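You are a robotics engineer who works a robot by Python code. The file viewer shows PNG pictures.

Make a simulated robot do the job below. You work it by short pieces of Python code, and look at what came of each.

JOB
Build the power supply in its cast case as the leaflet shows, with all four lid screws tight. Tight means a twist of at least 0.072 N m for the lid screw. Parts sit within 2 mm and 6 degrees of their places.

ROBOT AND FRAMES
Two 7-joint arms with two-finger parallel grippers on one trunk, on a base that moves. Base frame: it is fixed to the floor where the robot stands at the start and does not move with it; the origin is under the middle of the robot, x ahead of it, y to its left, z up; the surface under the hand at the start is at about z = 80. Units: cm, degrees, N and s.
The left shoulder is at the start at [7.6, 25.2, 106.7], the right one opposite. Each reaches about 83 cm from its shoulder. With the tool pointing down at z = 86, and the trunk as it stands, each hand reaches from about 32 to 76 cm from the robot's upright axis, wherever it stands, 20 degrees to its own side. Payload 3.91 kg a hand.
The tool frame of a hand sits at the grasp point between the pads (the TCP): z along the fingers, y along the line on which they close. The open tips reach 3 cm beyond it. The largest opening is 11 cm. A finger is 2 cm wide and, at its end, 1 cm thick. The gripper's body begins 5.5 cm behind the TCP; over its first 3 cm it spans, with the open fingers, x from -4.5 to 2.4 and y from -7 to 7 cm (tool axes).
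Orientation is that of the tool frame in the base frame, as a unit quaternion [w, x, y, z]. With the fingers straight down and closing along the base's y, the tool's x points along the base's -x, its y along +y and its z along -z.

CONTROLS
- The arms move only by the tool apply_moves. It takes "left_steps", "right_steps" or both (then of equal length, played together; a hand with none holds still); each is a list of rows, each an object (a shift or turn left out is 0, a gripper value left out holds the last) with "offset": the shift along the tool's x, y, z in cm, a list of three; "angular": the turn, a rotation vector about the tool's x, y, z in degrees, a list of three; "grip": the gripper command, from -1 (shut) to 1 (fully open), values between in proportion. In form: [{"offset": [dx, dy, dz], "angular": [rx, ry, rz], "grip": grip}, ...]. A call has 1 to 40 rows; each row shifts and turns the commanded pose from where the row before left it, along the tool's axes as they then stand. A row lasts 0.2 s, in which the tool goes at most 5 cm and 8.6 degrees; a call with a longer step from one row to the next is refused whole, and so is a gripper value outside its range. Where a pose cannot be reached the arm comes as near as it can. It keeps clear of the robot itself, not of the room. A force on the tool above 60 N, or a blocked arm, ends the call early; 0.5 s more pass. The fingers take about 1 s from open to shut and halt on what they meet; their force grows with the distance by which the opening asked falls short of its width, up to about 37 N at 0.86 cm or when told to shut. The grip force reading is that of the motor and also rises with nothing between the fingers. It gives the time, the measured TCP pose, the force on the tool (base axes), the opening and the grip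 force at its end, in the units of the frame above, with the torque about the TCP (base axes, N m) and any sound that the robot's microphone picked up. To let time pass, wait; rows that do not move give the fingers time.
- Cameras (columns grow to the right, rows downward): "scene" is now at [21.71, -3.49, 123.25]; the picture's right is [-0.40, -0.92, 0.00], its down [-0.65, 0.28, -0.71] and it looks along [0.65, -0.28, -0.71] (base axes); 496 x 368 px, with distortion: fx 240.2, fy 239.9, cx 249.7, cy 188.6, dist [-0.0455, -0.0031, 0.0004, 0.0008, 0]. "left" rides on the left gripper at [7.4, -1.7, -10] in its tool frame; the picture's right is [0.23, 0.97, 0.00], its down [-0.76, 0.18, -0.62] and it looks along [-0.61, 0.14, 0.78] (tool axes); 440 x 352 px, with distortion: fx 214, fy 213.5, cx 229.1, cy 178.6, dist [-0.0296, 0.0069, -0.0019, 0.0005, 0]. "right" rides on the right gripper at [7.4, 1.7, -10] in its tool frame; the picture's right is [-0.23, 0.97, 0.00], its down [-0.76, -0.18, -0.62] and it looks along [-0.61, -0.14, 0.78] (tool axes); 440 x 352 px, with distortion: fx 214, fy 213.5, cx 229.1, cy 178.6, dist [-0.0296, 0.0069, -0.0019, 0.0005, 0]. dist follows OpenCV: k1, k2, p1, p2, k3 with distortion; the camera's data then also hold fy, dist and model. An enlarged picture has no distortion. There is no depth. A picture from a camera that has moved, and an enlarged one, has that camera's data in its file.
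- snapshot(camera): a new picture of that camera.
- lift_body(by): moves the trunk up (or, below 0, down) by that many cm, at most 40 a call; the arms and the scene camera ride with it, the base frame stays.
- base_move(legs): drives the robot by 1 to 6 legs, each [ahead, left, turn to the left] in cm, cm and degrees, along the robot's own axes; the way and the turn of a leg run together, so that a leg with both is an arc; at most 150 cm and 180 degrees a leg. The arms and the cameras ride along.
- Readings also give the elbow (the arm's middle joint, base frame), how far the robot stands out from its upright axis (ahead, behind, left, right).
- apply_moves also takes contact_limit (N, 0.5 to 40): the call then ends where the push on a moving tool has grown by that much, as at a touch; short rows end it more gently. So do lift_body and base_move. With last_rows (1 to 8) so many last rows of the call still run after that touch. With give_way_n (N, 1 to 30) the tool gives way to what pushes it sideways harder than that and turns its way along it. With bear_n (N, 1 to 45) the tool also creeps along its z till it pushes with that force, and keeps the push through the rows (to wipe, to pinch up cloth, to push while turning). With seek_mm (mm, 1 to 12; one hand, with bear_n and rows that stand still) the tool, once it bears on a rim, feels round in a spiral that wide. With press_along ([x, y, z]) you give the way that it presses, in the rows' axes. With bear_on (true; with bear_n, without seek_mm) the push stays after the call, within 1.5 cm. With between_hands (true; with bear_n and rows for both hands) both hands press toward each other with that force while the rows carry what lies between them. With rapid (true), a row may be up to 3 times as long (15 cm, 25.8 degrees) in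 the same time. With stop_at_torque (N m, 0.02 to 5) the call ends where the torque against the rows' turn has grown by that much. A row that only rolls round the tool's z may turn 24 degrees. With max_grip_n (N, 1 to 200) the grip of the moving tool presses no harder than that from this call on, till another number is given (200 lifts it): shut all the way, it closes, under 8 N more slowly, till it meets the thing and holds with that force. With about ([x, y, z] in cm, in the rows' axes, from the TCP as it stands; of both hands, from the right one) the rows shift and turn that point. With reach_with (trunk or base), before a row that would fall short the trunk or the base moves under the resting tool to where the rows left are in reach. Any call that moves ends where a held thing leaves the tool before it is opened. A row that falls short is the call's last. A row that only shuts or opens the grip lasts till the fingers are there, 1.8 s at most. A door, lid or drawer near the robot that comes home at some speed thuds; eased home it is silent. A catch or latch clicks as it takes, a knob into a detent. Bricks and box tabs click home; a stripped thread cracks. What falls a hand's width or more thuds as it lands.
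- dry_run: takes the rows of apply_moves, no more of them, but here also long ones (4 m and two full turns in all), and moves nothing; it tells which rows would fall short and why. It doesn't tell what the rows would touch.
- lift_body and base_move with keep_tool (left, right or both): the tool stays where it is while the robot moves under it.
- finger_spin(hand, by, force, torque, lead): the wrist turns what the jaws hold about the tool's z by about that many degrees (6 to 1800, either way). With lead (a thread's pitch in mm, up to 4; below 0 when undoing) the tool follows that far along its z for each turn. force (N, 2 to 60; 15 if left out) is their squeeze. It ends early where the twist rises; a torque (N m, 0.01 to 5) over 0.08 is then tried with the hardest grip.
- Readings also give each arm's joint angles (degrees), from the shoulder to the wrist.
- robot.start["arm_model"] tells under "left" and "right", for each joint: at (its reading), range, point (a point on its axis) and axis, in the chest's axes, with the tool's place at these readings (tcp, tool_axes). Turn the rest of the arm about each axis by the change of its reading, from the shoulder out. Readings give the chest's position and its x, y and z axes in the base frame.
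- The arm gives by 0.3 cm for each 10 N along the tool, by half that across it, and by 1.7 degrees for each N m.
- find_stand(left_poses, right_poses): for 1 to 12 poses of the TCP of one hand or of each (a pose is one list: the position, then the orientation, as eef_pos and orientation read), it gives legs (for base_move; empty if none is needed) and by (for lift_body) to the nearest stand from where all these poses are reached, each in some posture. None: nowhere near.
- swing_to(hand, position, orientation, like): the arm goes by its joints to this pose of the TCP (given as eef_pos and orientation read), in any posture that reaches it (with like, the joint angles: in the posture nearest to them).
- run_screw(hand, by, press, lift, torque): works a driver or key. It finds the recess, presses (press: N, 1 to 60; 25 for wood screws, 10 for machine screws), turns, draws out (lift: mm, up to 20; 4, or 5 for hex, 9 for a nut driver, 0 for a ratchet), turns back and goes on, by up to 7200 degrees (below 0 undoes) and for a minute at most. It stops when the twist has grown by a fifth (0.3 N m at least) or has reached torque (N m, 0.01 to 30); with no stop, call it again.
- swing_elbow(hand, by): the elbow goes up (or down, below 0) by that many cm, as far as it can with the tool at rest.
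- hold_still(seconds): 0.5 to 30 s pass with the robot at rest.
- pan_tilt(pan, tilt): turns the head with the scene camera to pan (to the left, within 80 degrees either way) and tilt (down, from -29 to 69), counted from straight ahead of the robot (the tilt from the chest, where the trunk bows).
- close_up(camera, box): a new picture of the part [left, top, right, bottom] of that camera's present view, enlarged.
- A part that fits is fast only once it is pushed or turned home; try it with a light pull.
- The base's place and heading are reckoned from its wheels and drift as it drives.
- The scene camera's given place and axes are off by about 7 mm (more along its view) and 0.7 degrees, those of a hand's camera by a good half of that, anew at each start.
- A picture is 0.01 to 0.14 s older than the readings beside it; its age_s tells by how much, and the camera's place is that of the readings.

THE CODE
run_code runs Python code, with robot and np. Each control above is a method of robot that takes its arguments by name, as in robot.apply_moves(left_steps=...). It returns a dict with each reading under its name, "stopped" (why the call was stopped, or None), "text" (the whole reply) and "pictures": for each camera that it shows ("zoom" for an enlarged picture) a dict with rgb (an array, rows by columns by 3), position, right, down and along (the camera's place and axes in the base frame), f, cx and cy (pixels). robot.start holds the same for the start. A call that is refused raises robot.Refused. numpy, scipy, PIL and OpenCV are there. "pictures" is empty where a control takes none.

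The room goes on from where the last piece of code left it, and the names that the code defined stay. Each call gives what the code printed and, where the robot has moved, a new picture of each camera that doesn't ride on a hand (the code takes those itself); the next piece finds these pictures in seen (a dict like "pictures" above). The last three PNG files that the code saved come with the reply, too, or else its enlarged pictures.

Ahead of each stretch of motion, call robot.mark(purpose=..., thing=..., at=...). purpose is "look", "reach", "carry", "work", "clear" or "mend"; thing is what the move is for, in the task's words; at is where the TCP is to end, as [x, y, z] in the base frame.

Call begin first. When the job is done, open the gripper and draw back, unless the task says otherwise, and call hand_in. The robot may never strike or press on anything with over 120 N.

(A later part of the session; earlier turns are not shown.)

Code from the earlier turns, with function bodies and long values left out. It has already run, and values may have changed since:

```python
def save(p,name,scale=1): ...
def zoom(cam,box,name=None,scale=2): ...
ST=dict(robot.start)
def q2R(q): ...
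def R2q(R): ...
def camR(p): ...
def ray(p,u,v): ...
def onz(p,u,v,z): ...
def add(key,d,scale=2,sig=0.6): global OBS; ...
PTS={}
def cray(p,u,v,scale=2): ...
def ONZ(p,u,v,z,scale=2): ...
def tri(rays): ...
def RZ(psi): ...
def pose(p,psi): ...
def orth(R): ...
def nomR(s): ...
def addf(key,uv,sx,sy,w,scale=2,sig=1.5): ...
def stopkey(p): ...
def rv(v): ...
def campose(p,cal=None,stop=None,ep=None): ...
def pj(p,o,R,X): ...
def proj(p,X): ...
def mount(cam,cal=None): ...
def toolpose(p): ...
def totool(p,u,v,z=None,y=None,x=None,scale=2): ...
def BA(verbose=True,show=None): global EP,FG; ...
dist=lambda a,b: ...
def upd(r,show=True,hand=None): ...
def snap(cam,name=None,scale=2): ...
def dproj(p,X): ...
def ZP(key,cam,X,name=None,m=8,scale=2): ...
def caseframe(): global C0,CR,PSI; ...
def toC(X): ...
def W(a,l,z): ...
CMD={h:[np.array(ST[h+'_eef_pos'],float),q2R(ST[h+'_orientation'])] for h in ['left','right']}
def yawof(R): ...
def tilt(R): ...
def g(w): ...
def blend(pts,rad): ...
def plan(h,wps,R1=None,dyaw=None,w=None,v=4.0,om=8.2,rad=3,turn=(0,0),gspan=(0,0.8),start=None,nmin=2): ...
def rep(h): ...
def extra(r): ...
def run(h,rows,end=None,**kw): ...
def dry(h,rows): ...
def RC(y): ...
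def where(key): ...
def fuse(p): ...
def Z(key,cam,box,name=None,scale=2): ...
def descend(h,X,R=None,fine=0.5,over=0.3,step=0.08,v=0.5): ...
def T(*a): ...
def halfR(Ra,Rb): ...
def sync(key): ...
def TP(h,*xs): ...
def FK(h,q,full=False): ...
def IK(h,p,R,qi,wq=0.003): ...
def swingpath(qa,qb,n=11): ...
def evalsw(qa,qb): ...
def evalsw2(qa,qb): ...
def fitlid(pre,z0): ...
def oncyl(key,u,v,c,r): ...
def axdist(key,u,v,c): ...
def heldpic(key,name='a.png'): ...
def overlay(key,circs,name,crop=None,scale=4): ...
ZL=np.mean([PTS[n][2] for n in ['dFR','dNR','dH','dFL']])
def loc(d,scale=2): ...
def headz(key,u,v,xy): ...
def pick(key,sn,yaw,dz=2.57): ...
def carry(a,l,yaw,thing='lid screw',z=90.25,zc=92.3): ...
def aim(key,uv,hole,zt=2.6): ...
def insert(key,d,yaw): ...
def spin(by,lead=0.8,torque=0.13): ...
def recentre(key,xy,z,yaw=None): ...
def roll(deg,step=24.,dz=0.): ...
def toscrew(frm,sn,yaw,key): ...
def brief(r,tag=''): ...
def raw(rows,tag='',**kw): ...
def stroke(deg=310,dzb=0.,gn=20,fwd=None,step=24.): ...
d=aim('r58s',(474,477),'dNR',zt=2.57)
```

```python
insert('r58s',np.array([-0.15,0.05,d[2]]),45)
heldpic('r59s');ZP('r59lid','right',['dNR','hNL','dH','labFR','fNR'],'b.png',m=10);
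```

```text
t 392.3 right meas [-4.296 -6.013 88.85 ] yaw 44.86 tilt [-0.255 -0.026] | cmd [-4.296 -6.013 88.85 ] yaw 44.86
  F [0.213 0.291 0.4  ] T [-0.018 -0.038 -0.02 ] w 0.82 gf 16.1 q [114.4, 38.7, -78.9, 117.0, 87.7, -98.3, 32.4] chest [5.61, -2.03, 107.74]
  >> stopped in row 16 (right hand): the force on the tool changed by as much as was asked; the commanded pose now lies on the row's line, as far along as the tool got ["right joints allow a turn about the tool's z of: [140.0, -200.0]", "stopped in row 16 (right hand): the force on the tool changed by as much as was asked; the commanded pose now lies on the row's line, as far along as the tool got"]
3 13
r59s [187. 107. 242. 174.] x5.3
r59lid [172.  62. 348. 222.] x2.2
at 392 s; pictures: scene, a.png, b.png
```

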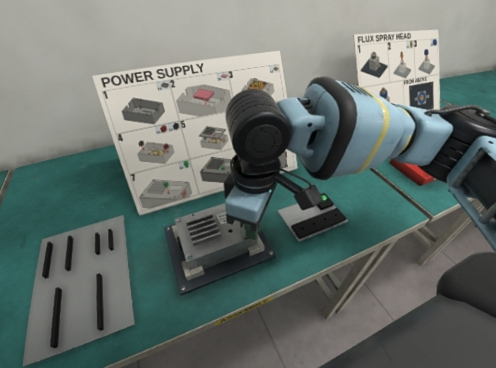

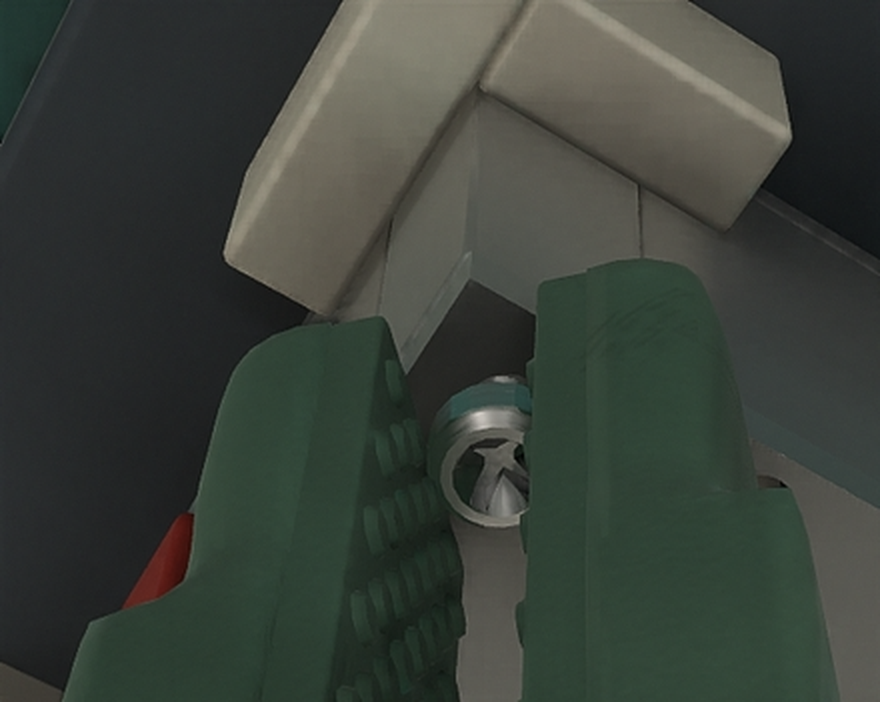

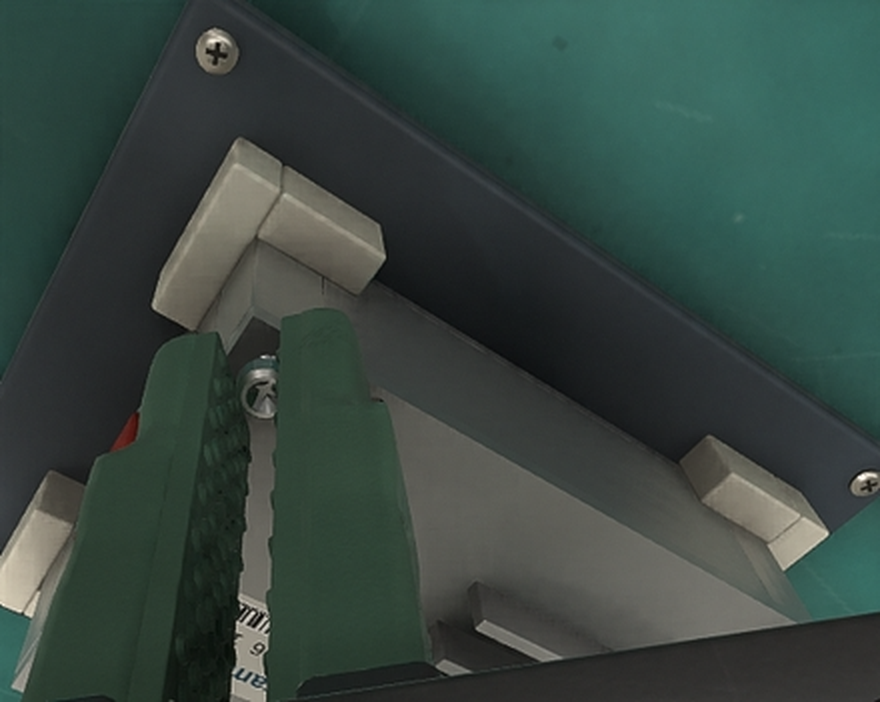

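```python
assert 'every row' in dry('right',roll(123)+roll(-310))
robot.mark(purpose='work',thing='lid screw',at=W(-4.3,-6,88.63).tolist())
def stroke(deg=310,dzb=0.,gn=20,fwd=None,step=24.,dze=0.):
    r=raw([{'grip':g(1.3)}]+roll(-deg,dz=dzb)+([{'offset':[0,0,dze]}] if dze else [])+[{'grip':-1}],'back',max_grip_n=gn)
    assert not r['stopped'] and 0.65<ST['right_width']<0.95
    r=raw(roll(fwd or deg,step),'fwd ');assert not r['stopped'];return r
raw(roll(123,dz=0.02),'first')
stroke();stroke(dzb=0.04);stroke(dzb=0.04)
heldpic('r60s');ZP('r60lid','right',['dNR','hNL','dH','labFR','hFR'],'b.png',m=10);
```

```text
21 rows: every row is in reach
first t 394.1 [-4.285 -5.956 88.83 ] F [ 3.913  0.362 -0.2  ] Tz 0.03 w 0.82 gf 15.9 q67 [-99.9, 155.3] tilt [-0.   0.2] None []
back t 398.0 [-4.33  -6.036 88.85 ] F [ 2.145 -0.921  0.2  ] Tz -0.03 w 0.78 gf 24.0 q67 [-97.6, -154.5] tilt [-0.1 -0.2] None []
fwd  t 401.2 [-4.284 -5.987 88.87 ] F [ 4.145 -1.15   0.6  ] Tz 0.03 w 0.78 gf 23.7 q67 [-100.1, 155.6] tilt [-0.1 -0.1] None []
back t 406.2 [-4.424 -5.953 88.97 ] F [ 3.266 -2.534  0.8  ] Tz -0.01 w 0.77 gf 28.2 q67 [-97.8, -154.6] tilt [ 0.  -0.3] None []
fwd  t 409.4 [-4.383 -5.949 88.82 ] F [ 4.128 -1.688  0.2  ] Tz -0.02 w 0.77 gf 27.3 q67 [-100.5, 155.8] tilt [ 0.2 -0.1] None []
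back t 413.5 [-4.291 -5.937 88.88 ] F [ 2.479 -1.544  0.5  ] Tz 0.01 w 0.76 gf 23.9 q67 [-97.9, -154.8] tilt [0. 0.] None []
fwd  t 416.8 [-4.25  -5.933 88.83 ] F [ 3.427 -1.518 -0.4  ] Tz 0.01 w 0.75 gf 23.9 q67 [-100.9, 155.8] tilt [ 0.2 -0.4] None []
r60s [189. 107. 244. 173.] x5.2
r60lid [193.   0. 356. 155.] x2.2
at 417 s; pictures: scene, a.png, b.png
```

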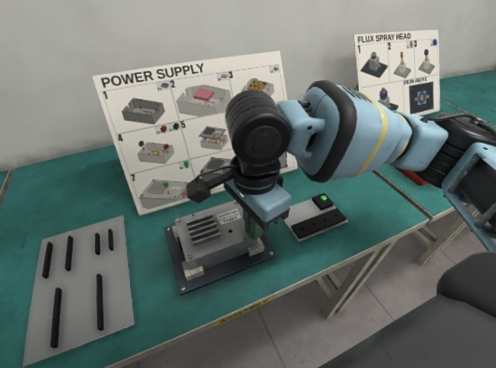

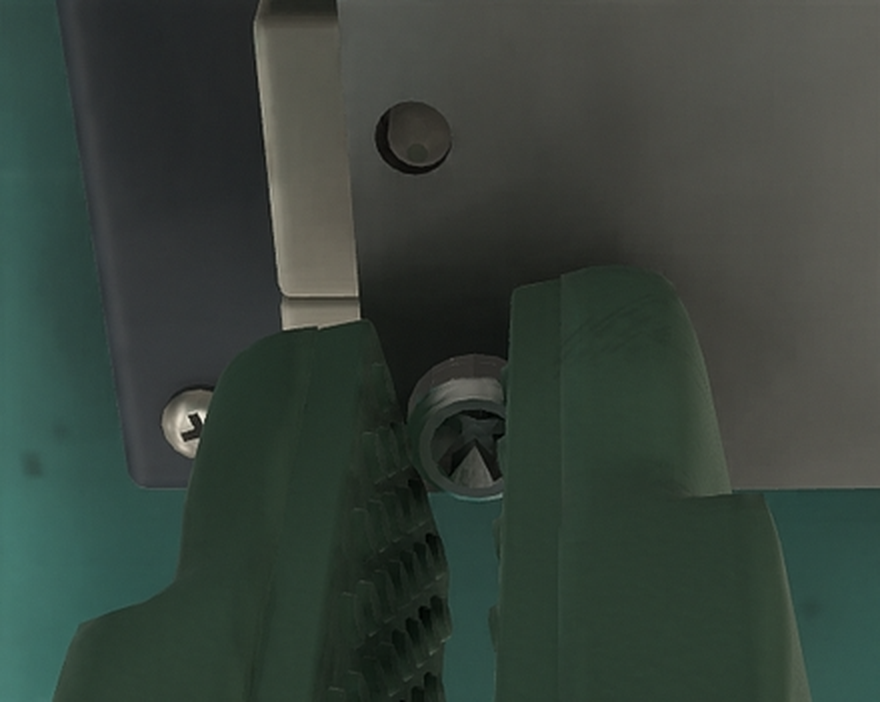

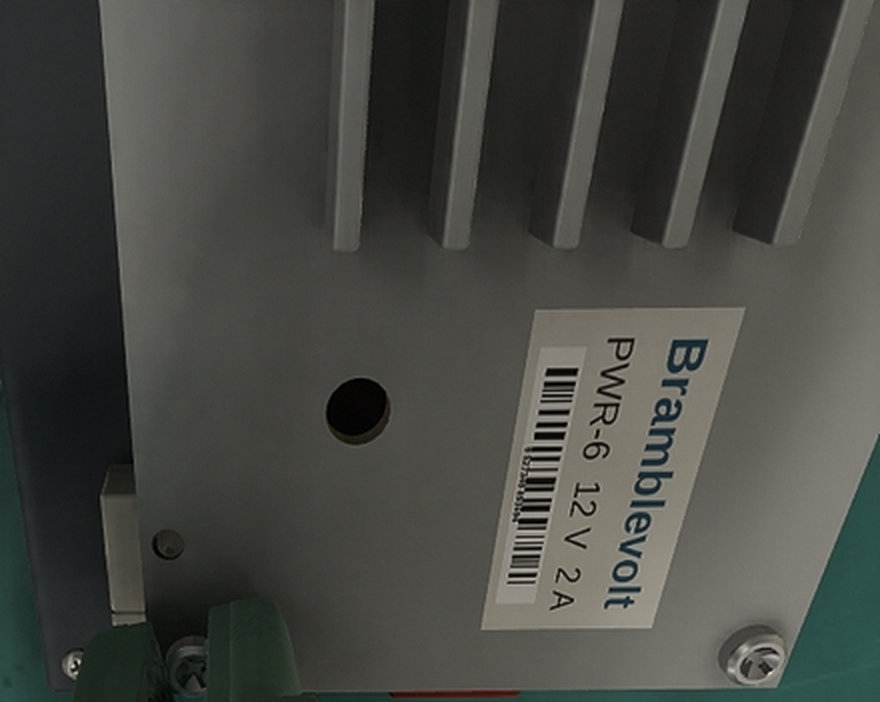

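```python
loc({'r60lid':dict(dH=(358,411),labNL=(535,310),labFL=(746,307),labFR=(653,628),labNR=(481,630),hFR=(759,664)),'r60s':dict(dpN=(413.5,137.5))});tp=where('r60s')
tips=tp[0][2]-2.99-ZL;print('tips above lid',tips,headz('r60s',473,447,(-4.31,-5.99))-[0,0,ZL])
Rm=q2R(ST['right_orientation'])
def stroke2(shift,deg=310,gn=20,fwd=None,step=24.,dze=0.):
    Rm=q2R(ST['right_orientation']);first={'offset':(Rm.T@CR@np.array(shift,float)).tolist(),'angular':[0,0,-8]}
    r=raw([{'grip':g(1.3)},first]+roll(-(deg-8))+([{'offset':[0,0,dze]}] if dze else [])+[{'grip':-1}],'back',max_grip_n=gn)
    assert not r['stopped'] and 0.65<ST['right_width']<0.95
    r=raw(roll(fwd or deg,step),'fwd ');assert not r['stopped'];return r
stroke2([0.05,-0.02,-(tips-0.17)]);stroke()
heldpic('r61s');ZP('r61lid','right',['dNR','hNL','dH','labFR','hFR'],'b.png',m=10);
```

```text
loc ['r60lid', 'r60s'] [-0.11  -0.036  0.018  0.088  0.124  0.499] max res px 0.50
vis [-4.293 -6.046 88.854] yaw -77.85 tilt [ 0.112 -0.119] | cmd [-4.25  -5.933 88.83 ] yaw -78.40 stop [-0.11  -0.036  0.018  0.088  0.124  0.499]
tips above lid 0.32490785704999325 [-4.322 -5.989  0.55 ]
back t 421.3 [-4.361 -5.951 88.75 ] F [ 1.453 -1.067  0.9  ] Tz 0.03 w 0.82 gf 19.8 q67 [-97.6, -154.9] tilt [ 0.1 -0.3] None []
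fwd  t 424.5 [-4.324 -6.023 88.66 ] F [ 2.82  -0.143 -0.1  ] Tz 0.03 w 0.81 gf 20.3 q67 [-101.1, 155.3] tilt [-0.3 -0.1] None []
back t 428.6 [-4.36  -5.983 88.71 ] F [ 1.941 -1.528 -0.5  ] Tz -0.01 w 0.8 gf 23.5 q67 [-98.0, -154.6] tilt [-0.1 -0.2] None []
fwd  t 431.8 [-4.347 -5.989 88.64 ] F [ 3.265 -1.364  0.5  ] Tz -0.01 w 0.8 gf 23.6 q67 [-100.8, 155.6] tilt [ 0.1 -0.1] None []
r61s [187. 108. 243. 174.] x5.2
r61lid [191.   0. 357. 157.] x2.2
at 432 s; pictures: scene, a.png, b.png
```

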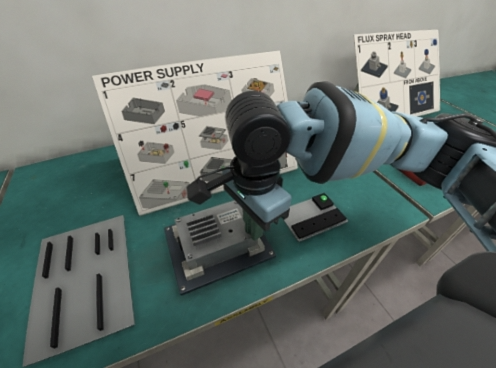

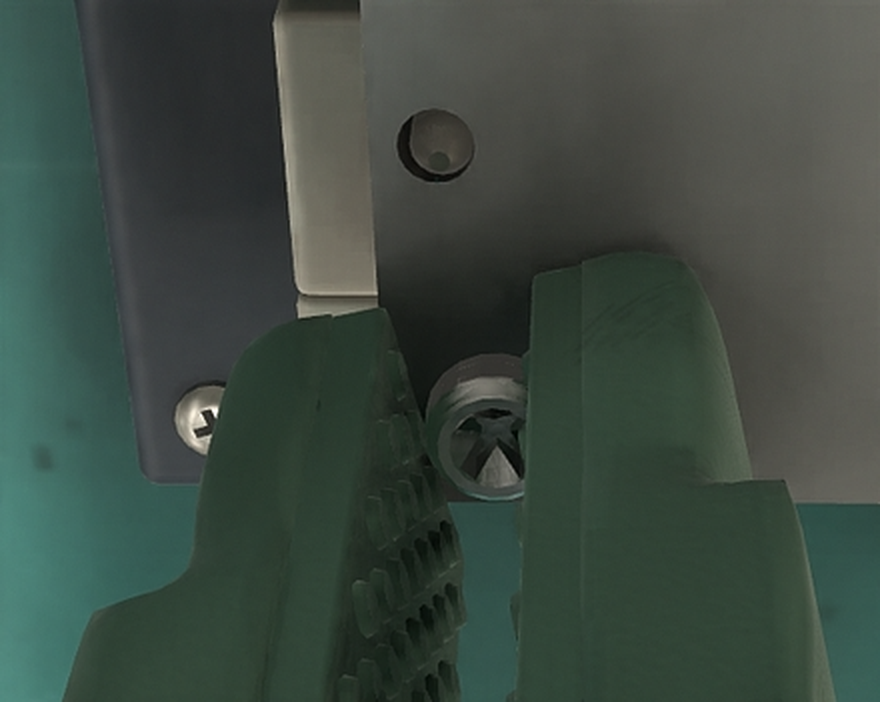

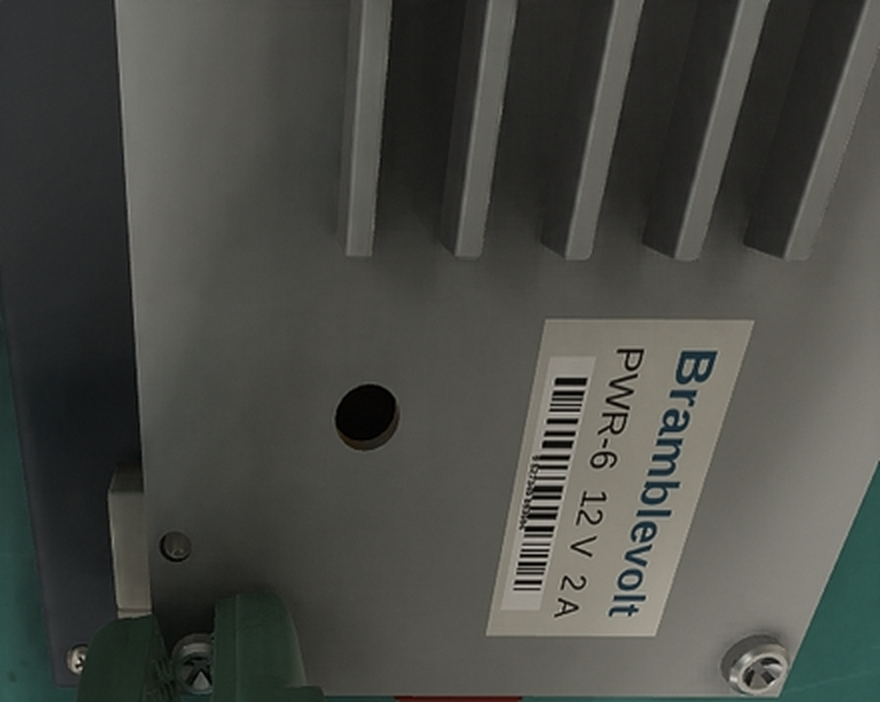

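```python
loc({'r61lid':dict(dH=(367,416.5),labNL=(545,319),labFL=(755,320),labFR=(655,636),labNR=(485,635),hFR=(761,673)),'r61s':dict(dpN=(436,146))});tp=where('r61s')
tips=tp[0][2]-2.99-ZL;print('tips above lid',tips,headz('r61s',493,447,(-4.31,-5.99))-[0,0,ZL])
Rm=q2R(ST['right_orientation']);first={'offset':(Rm.T@CR@np.array([0.04,-0.02,0])).tolist(),'angular':[0,0,-8]}
r=raw([{'grip':g(1.3)},first]+roll(-302)+[{'offset':[0,0,float(max(tips-0.09,0))]},{'grip':-1}],'back',max_grip_n=200)
heldpic('r62s','a.png')
r=raw(roll(290,8),'fwd',stop_at_torque=0.1)
heldpic('r63s','b.png');
```

```text
loc ['r61lid', 'r61s'] [-0.151  0.067 -0.006  0.093  0.141  1.437] max res px 0.73
vis [-4.298 -5.996 88.65 ] yaw -77.07 tilt [ 0.007 -0.11 ] | cmd [-4.347 -5.989 88.64 ] yaw -78.32 stop [-0.151  0.067 -0.006  0.093  0.141  1.437]
tips above lid 0.12067672999695844 [-4.317 -5.989  0.419]
back t 436.2 [-4.35 -5.98 88.71] F [ 1.488 -1.161  0.8  ] Tz 0.01 w 0.76 gf 37.6 q67 [-98.0, -154.8] tilt [-0.2 -0.1] None []
r62s [190. 107. 245. 174.] x5.2
fwd t 441.3 [-4.225 -6.062 88.73 ] F [-0.41  -0.043 -0.5  ] Tz -0.06 w 0.73 gf 36.8 q67 [-98.8, 6.9] tilt [-0.1  0.2] stopped in row 22 (right hand): the torque grew by the amount asked; the commanded pose is now the measured one ['stopped in row 22 (right hand): the torque grew by the amount asked; the commanded pose is now the measured one']
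r63s [189. 107. 245. 174.] x5.2
at 441 s; pictures: scene, a.png, b.png
```

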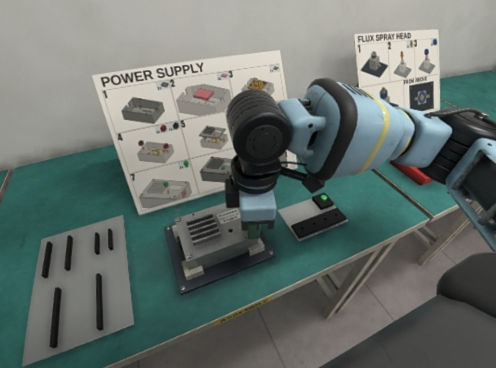

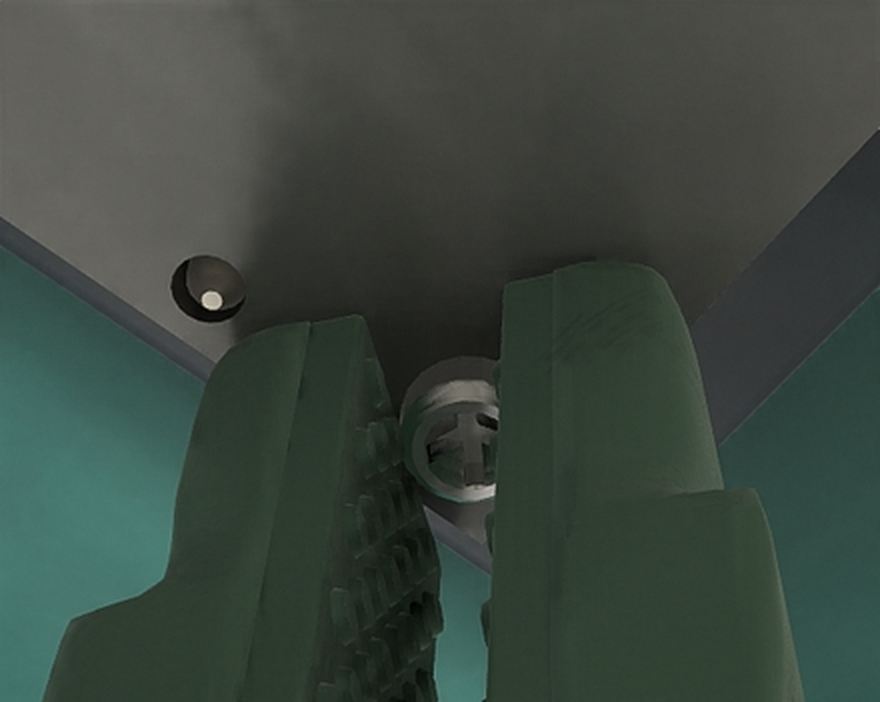

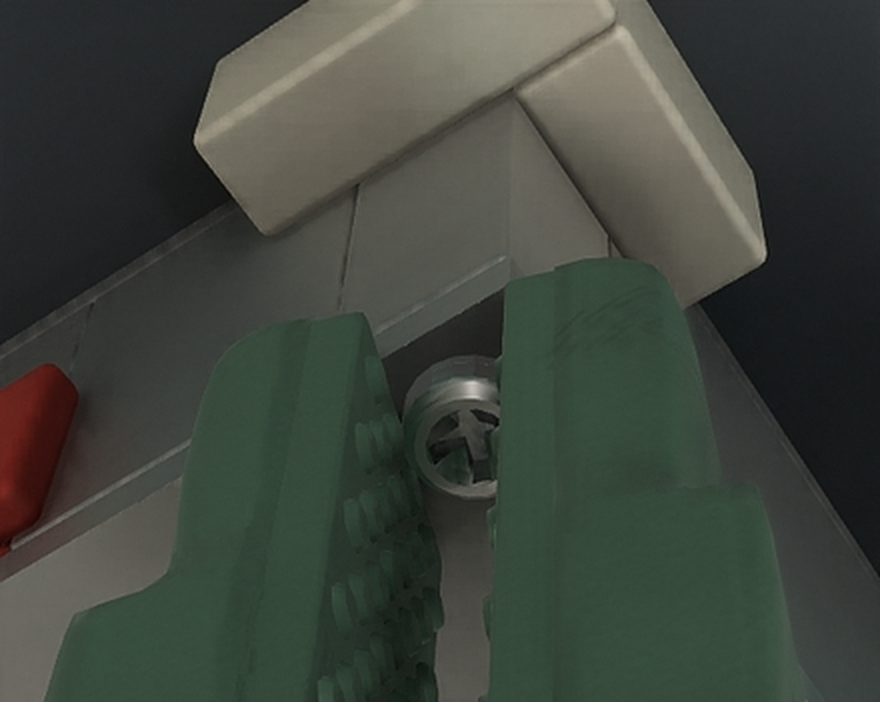

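```python
r=raw(roll(25,5),'on')
heldpic('r64s','b.png');
print('green',T(('s0gr',864,283),('r1C',236,602),('s1C',623,107),('r0C',186,513),('r46C',105,463),('r56C',81.5,470)))
print('block',T(('r46C',235,413),('s1C',596,237),('r1C',314,468)))
G=W(*T(('s0gr',864,283),('r1C',236,602),('s1C',623,107),('r0C',186,513),('r46C',105,463),('r56C',81.5,470))[0])
print('r',axdist('r1C',199,598,G),axdist('r1C',273,598,G))
```

```text
on t 442.6 [-4.24  -6.078 88.73 ] F [-0.343  0.939 -0.7  ] Tz 0.01 w 0.73 gf 37.2 q67 [-99.6, 31.6] tilt [-0.   0.3] None []
r64s [186. 110. 241. 176.] x5.3
green (array([  0.286, -26.365,  82.187]), array([0.02, 0.02, 0.03, 0.01, 0.02, 0.04]))
block (array([ -1.577, -24.611,  81.32 ]), array([0.04, 0.01, 0.03]))
r 0.6347144944932716 0.6751245079197964
at 443 s; pictures: scene, b.png
```

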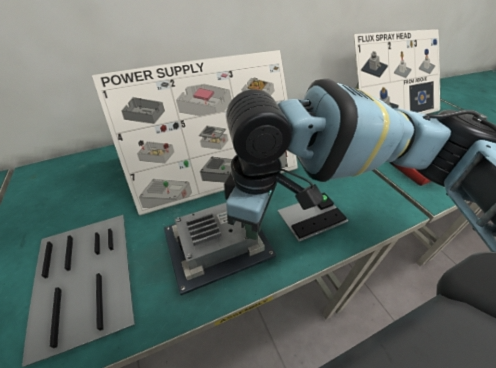

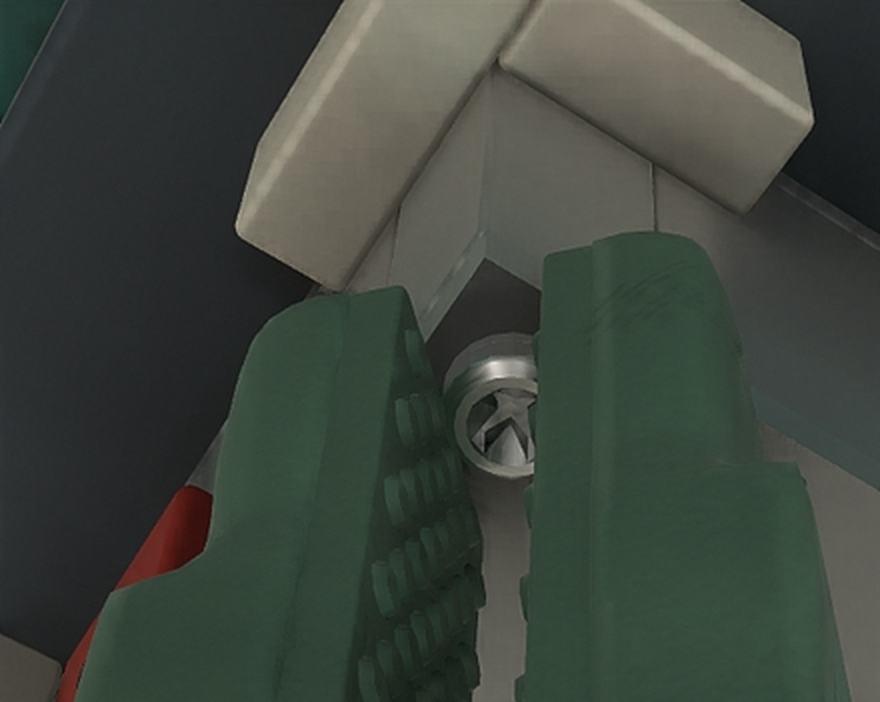

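```python
robot.mark(purpose='clear',thing='lid screw',at=W(-4.3,-6,91).tolist())
run('right',[{'grip':g(1.3)}],None)
CMD['right'][0]=W(-4.29,-6.02,88.66);Gc=toC(G)
rows,end=plan('right',[W(-4.29,-6.02,91),W(Gc[0],Gc[1],90.3),W(Gc[0],Gc[1],86.1)],RC(90),w=2.6,rad=[1.4,3],turn=(1.5,1),v=3.5,gspan=(0.4,0.8))
rows+=[{}]
assert 'every row' in dry('right',rows)
robot.mark(purpose='reach',thing='green light plug',at=W(Gc[0],Gc[1],84.47).tolist())
run('right',rows,end)
ZP('r65s','right',[G],'a.png',m=30)
ZP('r65C','right',['uNL','uNR','uFL',W(2.5,-28.6,80.2)],'b.png',m=8);
```

```text
t 443.1 right meas [-4.24  -6.078 88.73 ] yaw 45.69 tilt [0.034 0.158] | cmd [-4.24  -6.078 88.73 ] yaw 45.69
  F [ 0.342  0.231 -0.1  ] T [ 0.029 -0.021 -0.01 ] w 1.34 gf 0.1 q [112.7, 38.5, -76.9, 117.2, 86.7, -99.6, 31.7] chest [5.62, -1.97, 107.43]
  >> None ['left_mean force: [0.55, -0.35, -0.07]', 'right_mean force: [0.06, -0.05, 0.22]', "right joints allow a turn about the tool's z of: [140.0, -200.0]"]
12 rows: every row is in reach
t 445.7 right meas [  0.106 -26.431  86.04 ] yaw 89.99 tilt [-0.122  0.225] | cmd [  0.286 -26.365  86.1  ] yaw 90.00
  F [-0.043  0.41  -0.2  ] T [ 0.014 -0.038 -0.02 ] w 2.63 gf 0.1 q [109.1, 63.6, -76.1, 107.2, 85.4, -93.8, -47.6] chest [5.63, -1.97, 107.41]
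  >> None ["right joints allow a turn about the tool's z of: [220.0, -120.0]"]
r65s [190. 112. 250. 172.] x5.8
r65C [177.  74. 318. 231.] x2.2
at 446 s; pictures: scene, a.png, b.png
```

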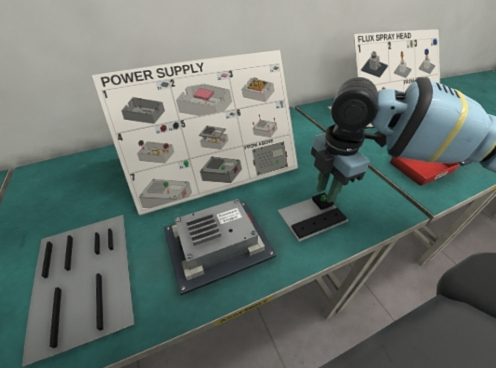

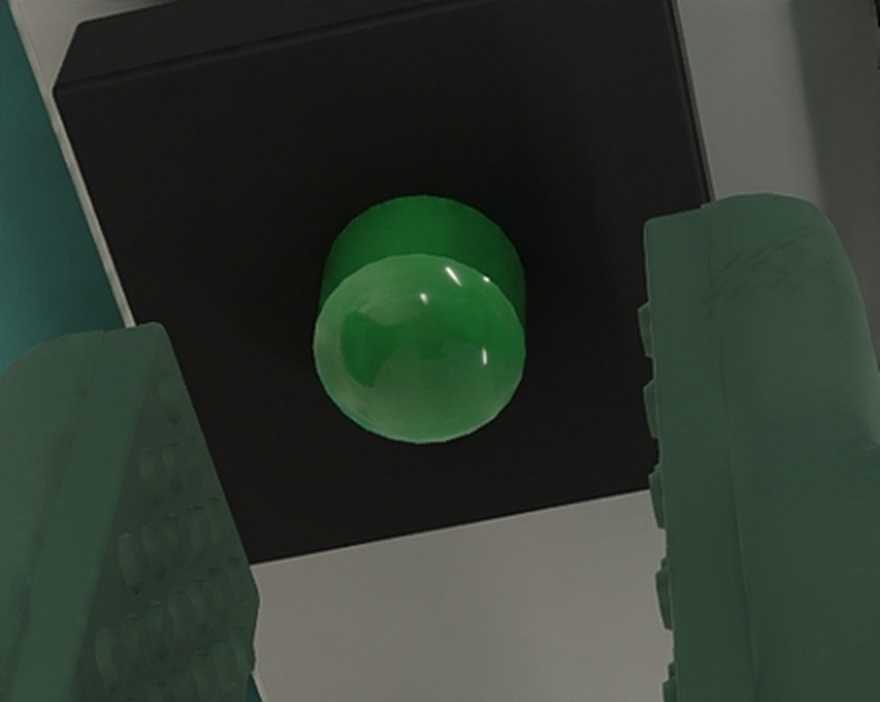

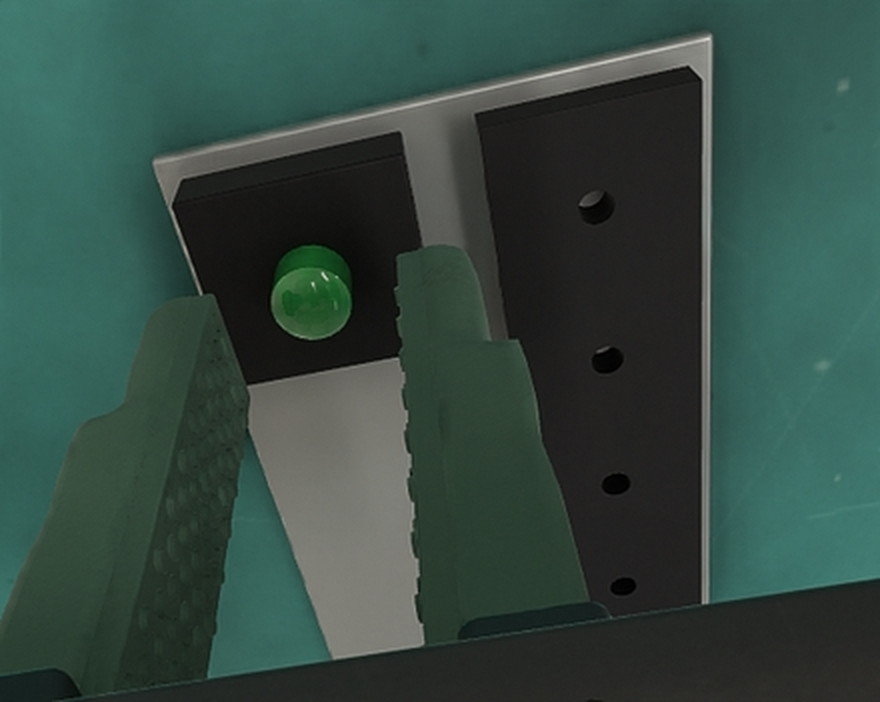

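```python
PTS['G']=G
for i in (1,2,3,4): PTS['sh%d'%i]=np.r_[PTS['sc%d'%i][:2],80.985]
loc({'r65s':dict(G=(419.5,348)),'r65C':dict(uNR=(713,35),sh4=(596.5,207),sh3=(607,360),sh2=(616,484),sh1=(623,586))})
print('side',oncyl('r65s',424,195,G,.65))
sync('r65s')
rows,end=plan('right',[W(Gc[0],Gc[1],81.32+3.22)],RC(90),v=0.7)
run('right',rows+[{'grip':-1}],end,max_grip_n=30);heldpic('r66s',None)
assert 1.1<ST['right_width']<1.4
carry(-2.05,-2.4,90,thing='green light plug',z=90.4,zc=92)
heldpic('r67s');ZP('r67lid','right',['dNR','hFR','dH','dpN','labFL'],'b.png',m=14);ZP('s67s','scene',['dNR','dH',W(-2,-2.4,88)],'c.png',m=14);
```

```text
loc ['r65s', 'r65C'] [-0.004  0.102  0.02  -0.074 -0.     0.155] max res px 0.31
side -0.7692217018012144
vis [  0.116 -26.367  86.116] yaw 90.12 tilt [-0.066  0.041] | cmd [  0.286 -26.365  86.1  ] yaw 90.00 stop [-0.004  0.102  0.02  -0.074 -0.     0.155]
t 447.8 right meas [  0.426 -26.463  84.56 ] yaw 89.99 tilt [-0.122  0.225] | cmd [  0.286 -26.365  84.54 ] yaw 90.00
  F [-0.385  0.179 -0.3  ] T [-0.013  0.006 -0.01 ] w 1.18 gf 29.4 q [107.4, 63.3, -76.6, 106.6, 84.0, -92.1, -47.7] chest [5.63, -1.97, 107.41]
  >> None ["right joints allow a turn about the tool's z of: [220.0, -120.0]"]
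r66s [186. 109. 242. 176.] x5.2
16 rows: every row is in reach
t 451.2 right meas [-1.872 -2.181 90.41 ] yaw 89.99 tilt [-0.188  0.131] | cmd [-2.05 -2.4  90.4 ] yaw 90.00
  F [-0.811 -0.402  0.5  ] T [-0.02   0.025 -0.03 ] w 1.18 gf 29.5 q [115.0, 30.8, -76.6, 109.0, 87.6, -101.1, -13.0] chest [5.62, -1.97, 107.44]
  >> None ["right joints allow a turn about the tool's z of: [180.0, -160.0]"]
r67s [189. 109. 244. 175.] x5.3
r67lid [104.  61. 267. 172.] x2.7
s67s [216. 208. 267. 247.] x9.3
at 451 s; pictures: scene, a.png, b.png, c.png
```

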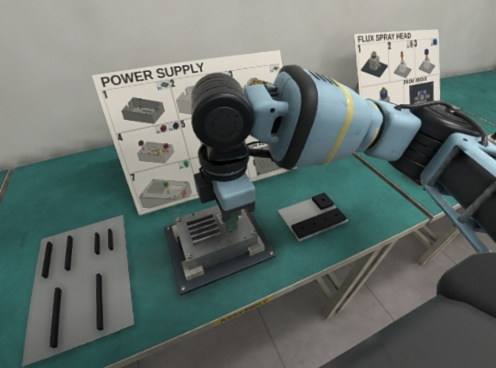

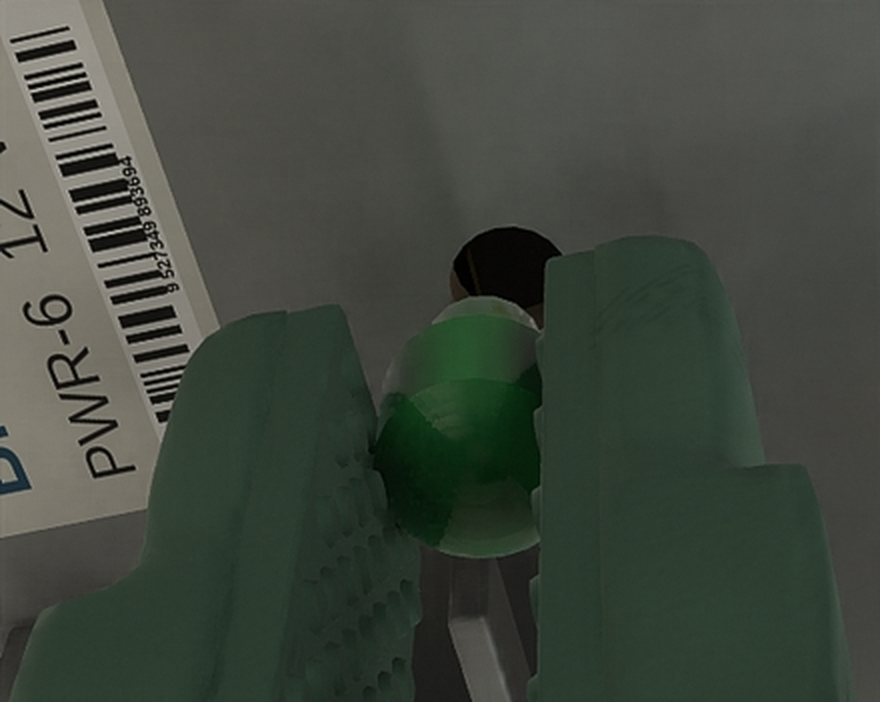

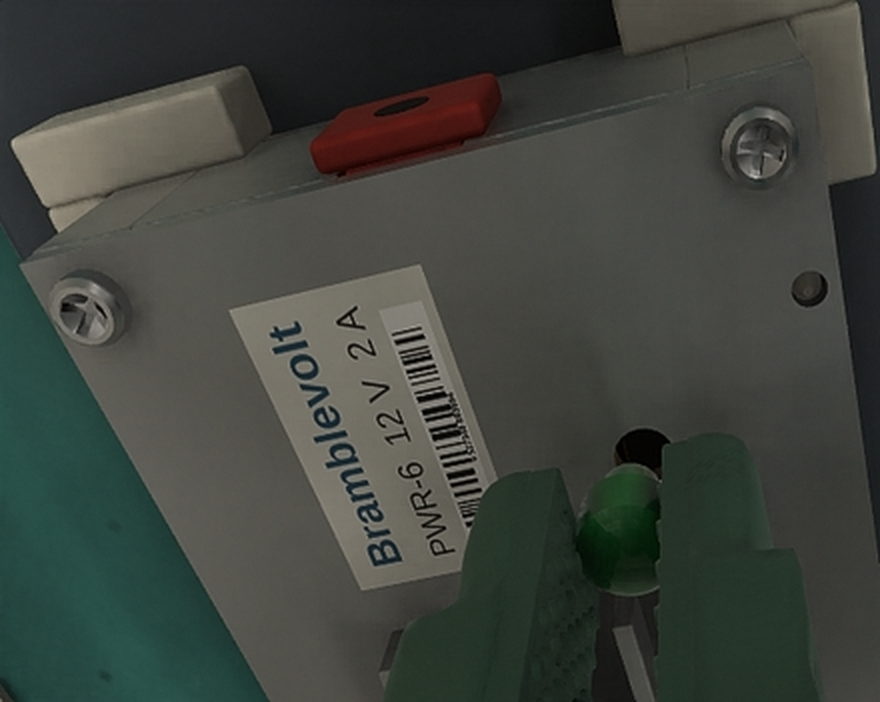

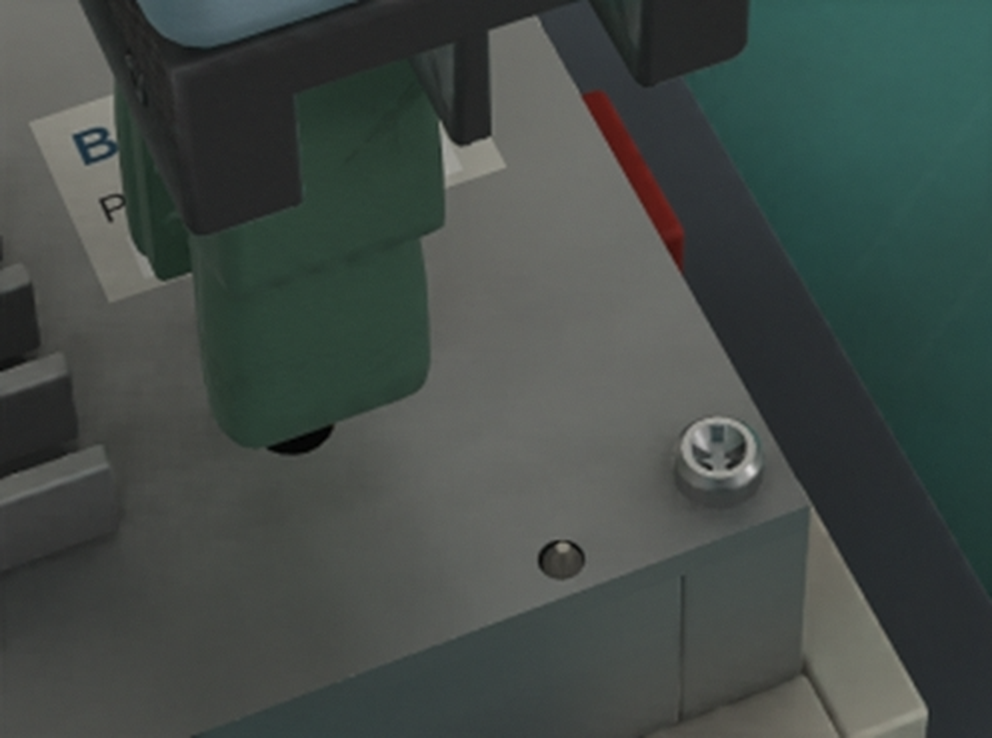

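```python
PTS['hNR']=W(-4.315,-5.99,ZL+0.375)
loc({'r67lid':dict(labFR=(229,309),labNR=(421,264),labFL=(362,591),hFR=(84,314),dpN=(811,289),hNR=(760,150)),'r67s':dict(dH=(506,277))});tp=where('r67s')
x=totool('r67s',474,468,z=2.39);X=tp[0]+tp[1]@x;tip=X+tp[1]@[0,0,1.6];d=toC('dH')-toC(tip);print(x,toC(tip),d)
overlay('r67s',[(X,.64),(X+tp[1]@[0,0,.8],.64),(tip,.38),(PTS['dH'],.42)],'a.png',380)
```

```text
loc ['r67lid', 'r67s'] [-0.025 -0.165 -0.013  0.015  0.191  0.063] max res px 1.69
vis [-1.877 -2.371 90.4  ] yaw 89.89 tilt [-0.319  0.069] | cmd [-2.05 -2.4  90.4 ] yaw 90.00 stop [-0.025 -0.165 -0.013  0.015  0.191  0.063]
[-0.02 -0.03  2.39] [-1.869 -2.346 86.41 ] [-0.179 -0.01  -0.872]
at 451 s; pictures: a.png
```

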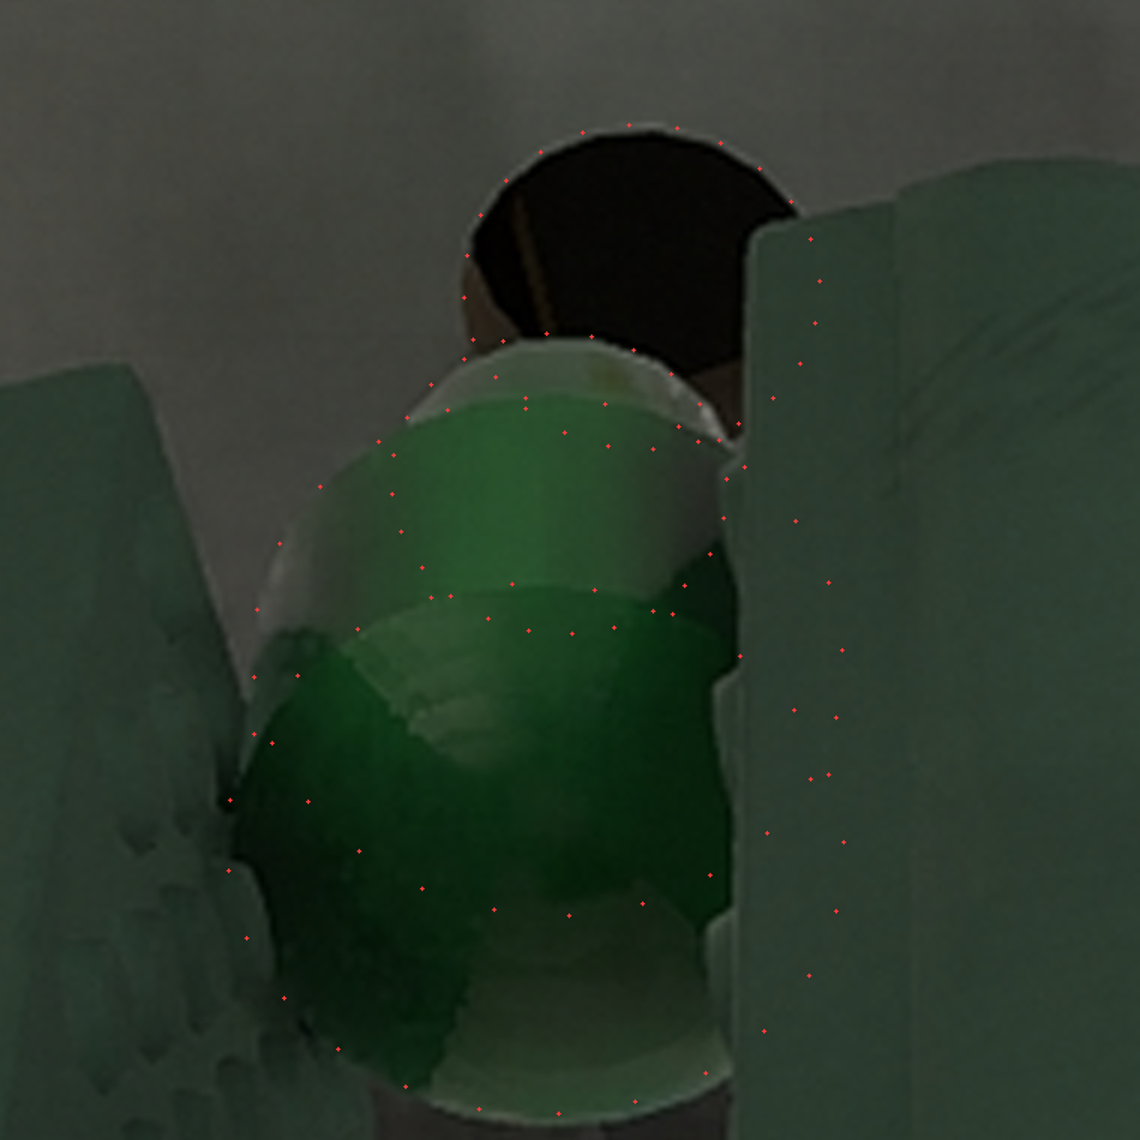

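```python
Rm=halfR(tp[1],q2R(ST['right_orientation']));CMD['right']=[tp[0],Rm]
h=toC(tp[0]+Rm@[0,0,4.]-RC(90)@[0,0,4.])+[d[0]+0.01,d[1],0]
r1,e=plan('right',[W(h[0],h[1],ZL+4.25)],RC(90),v=0.3)
r2,end=plan('right',[W(h[0],h[1],ZL+2.8)],v=0.13,start=e)
r=run('right',r1+r2,end,contact_limit=10);print(len(r1),len(r2))
heldpic('r68s');ZP('r68lid','right',['dNR','hFR','dH','dpN','labFL'],'b.png',m=14);
```

```text
t 455.4 right meas [-2.136 -2.362 88.7  ] yaw 89.99 tilt [ 0.413 -0.009] | cmd [-2.063 -2.373 88.339] yaw 90.00
  F [-0.974 -0.249  7.1  ] T [-0.023  0.034  0.   ] w 1.18 gf 30.3 q [113.9, 31.4, -78.4, 109.9, 85.6, -99.1, -12.8] chest [5.52, -2.02, 107.59]
  >> None ["right joints allow a turn about the tool's z of: [180.0, -160.0]", 'heard: snap']
5 15
r68s [191. 108. 247. 174.] x5.3
r68lid [ 94.  70. 270. 186.] x2.5
at 455 s; pictures: scene, a.png, b.png
```

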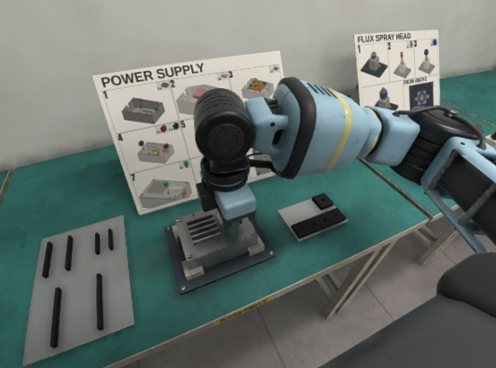

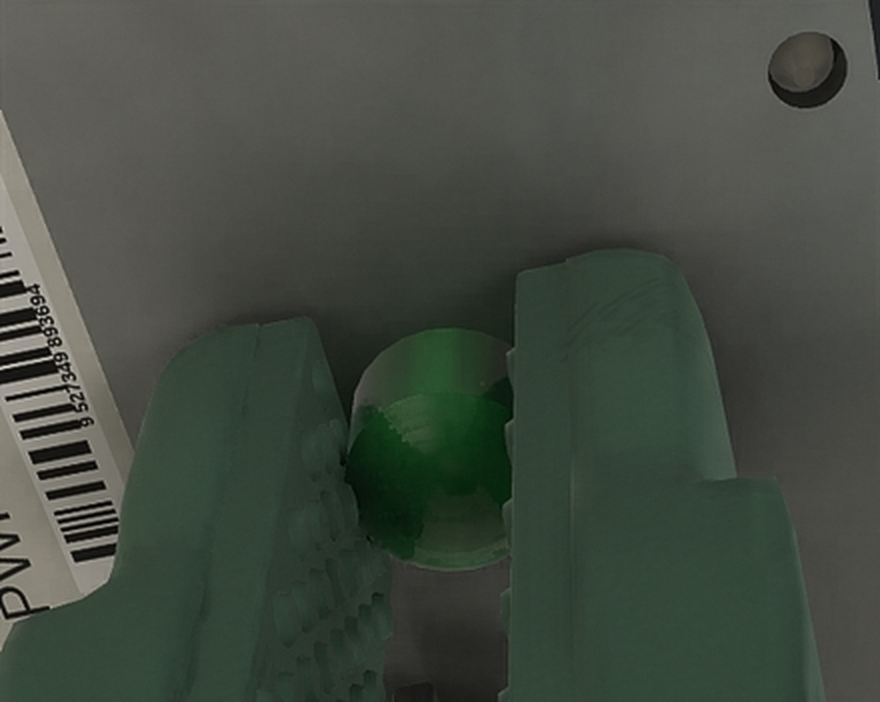

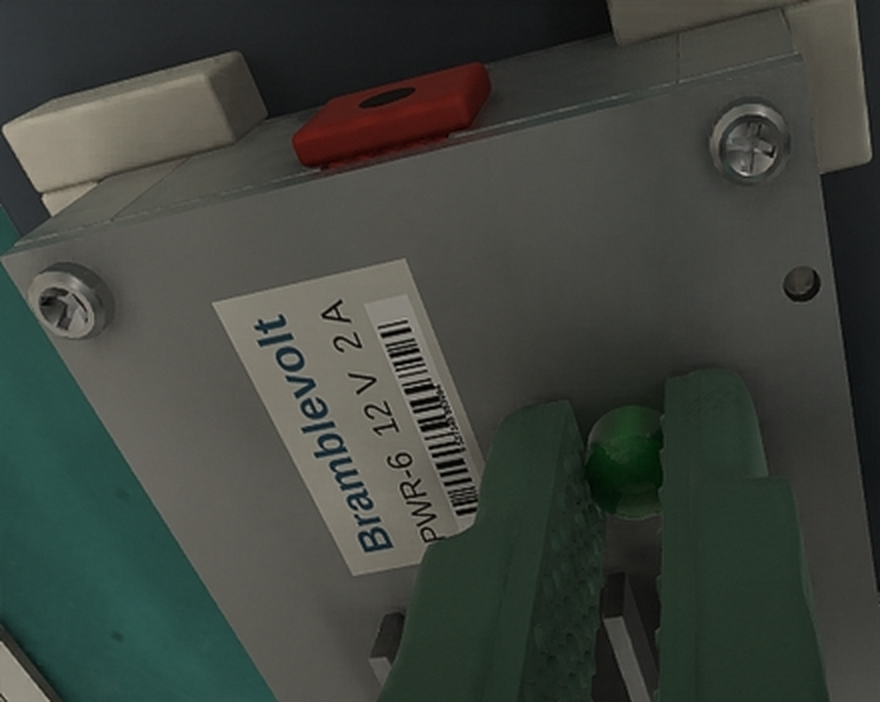

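```python
robot.mark(purpose='work',thing='green light plug',at=W(-2.06,-2.37,88.8).tolist())
r=raw([{'offset':[0,0,-0.12]},{'offset':[0,0,-0.12]},{},{}],'ease');f=ST['right_mean force'][2];print(f)
if f>-1.0:
    dz=float(np.clip((f+1.8)*0.24/max(7.1-f,3),0.03,0.3))
    r=raw([{'offset':[0,0,-dz/2]},{'offset':[0,0,-dz/2]},{},{},{}],'pull');print(dz,ST['right_mean force'])
heldpic('r69s');
```

```text
ease t 456.3 [-2.136 -2.362 88.7  ] F [0.145 0.479 3.   ] Tz -0.02 w 1.18 gf 29.8 q67 [-99.2, -12.7] tilt [ 0.3 -0.1] None []
2.3
pull t 457.4 [-2.126 -2.359 88.7  ] F [ 0.325 -0.307 -2.2  ] Tz -0.02 w 1.18 gf 29.8 q67 [-99.3, -12.7] tilt [ 0.3 -0.1] None []
0.205 [0.22, 0.19, -2.15]
r69s [190. 108. 246. 174.] x5.3
at 457 s; pictures: scene, a.png
```

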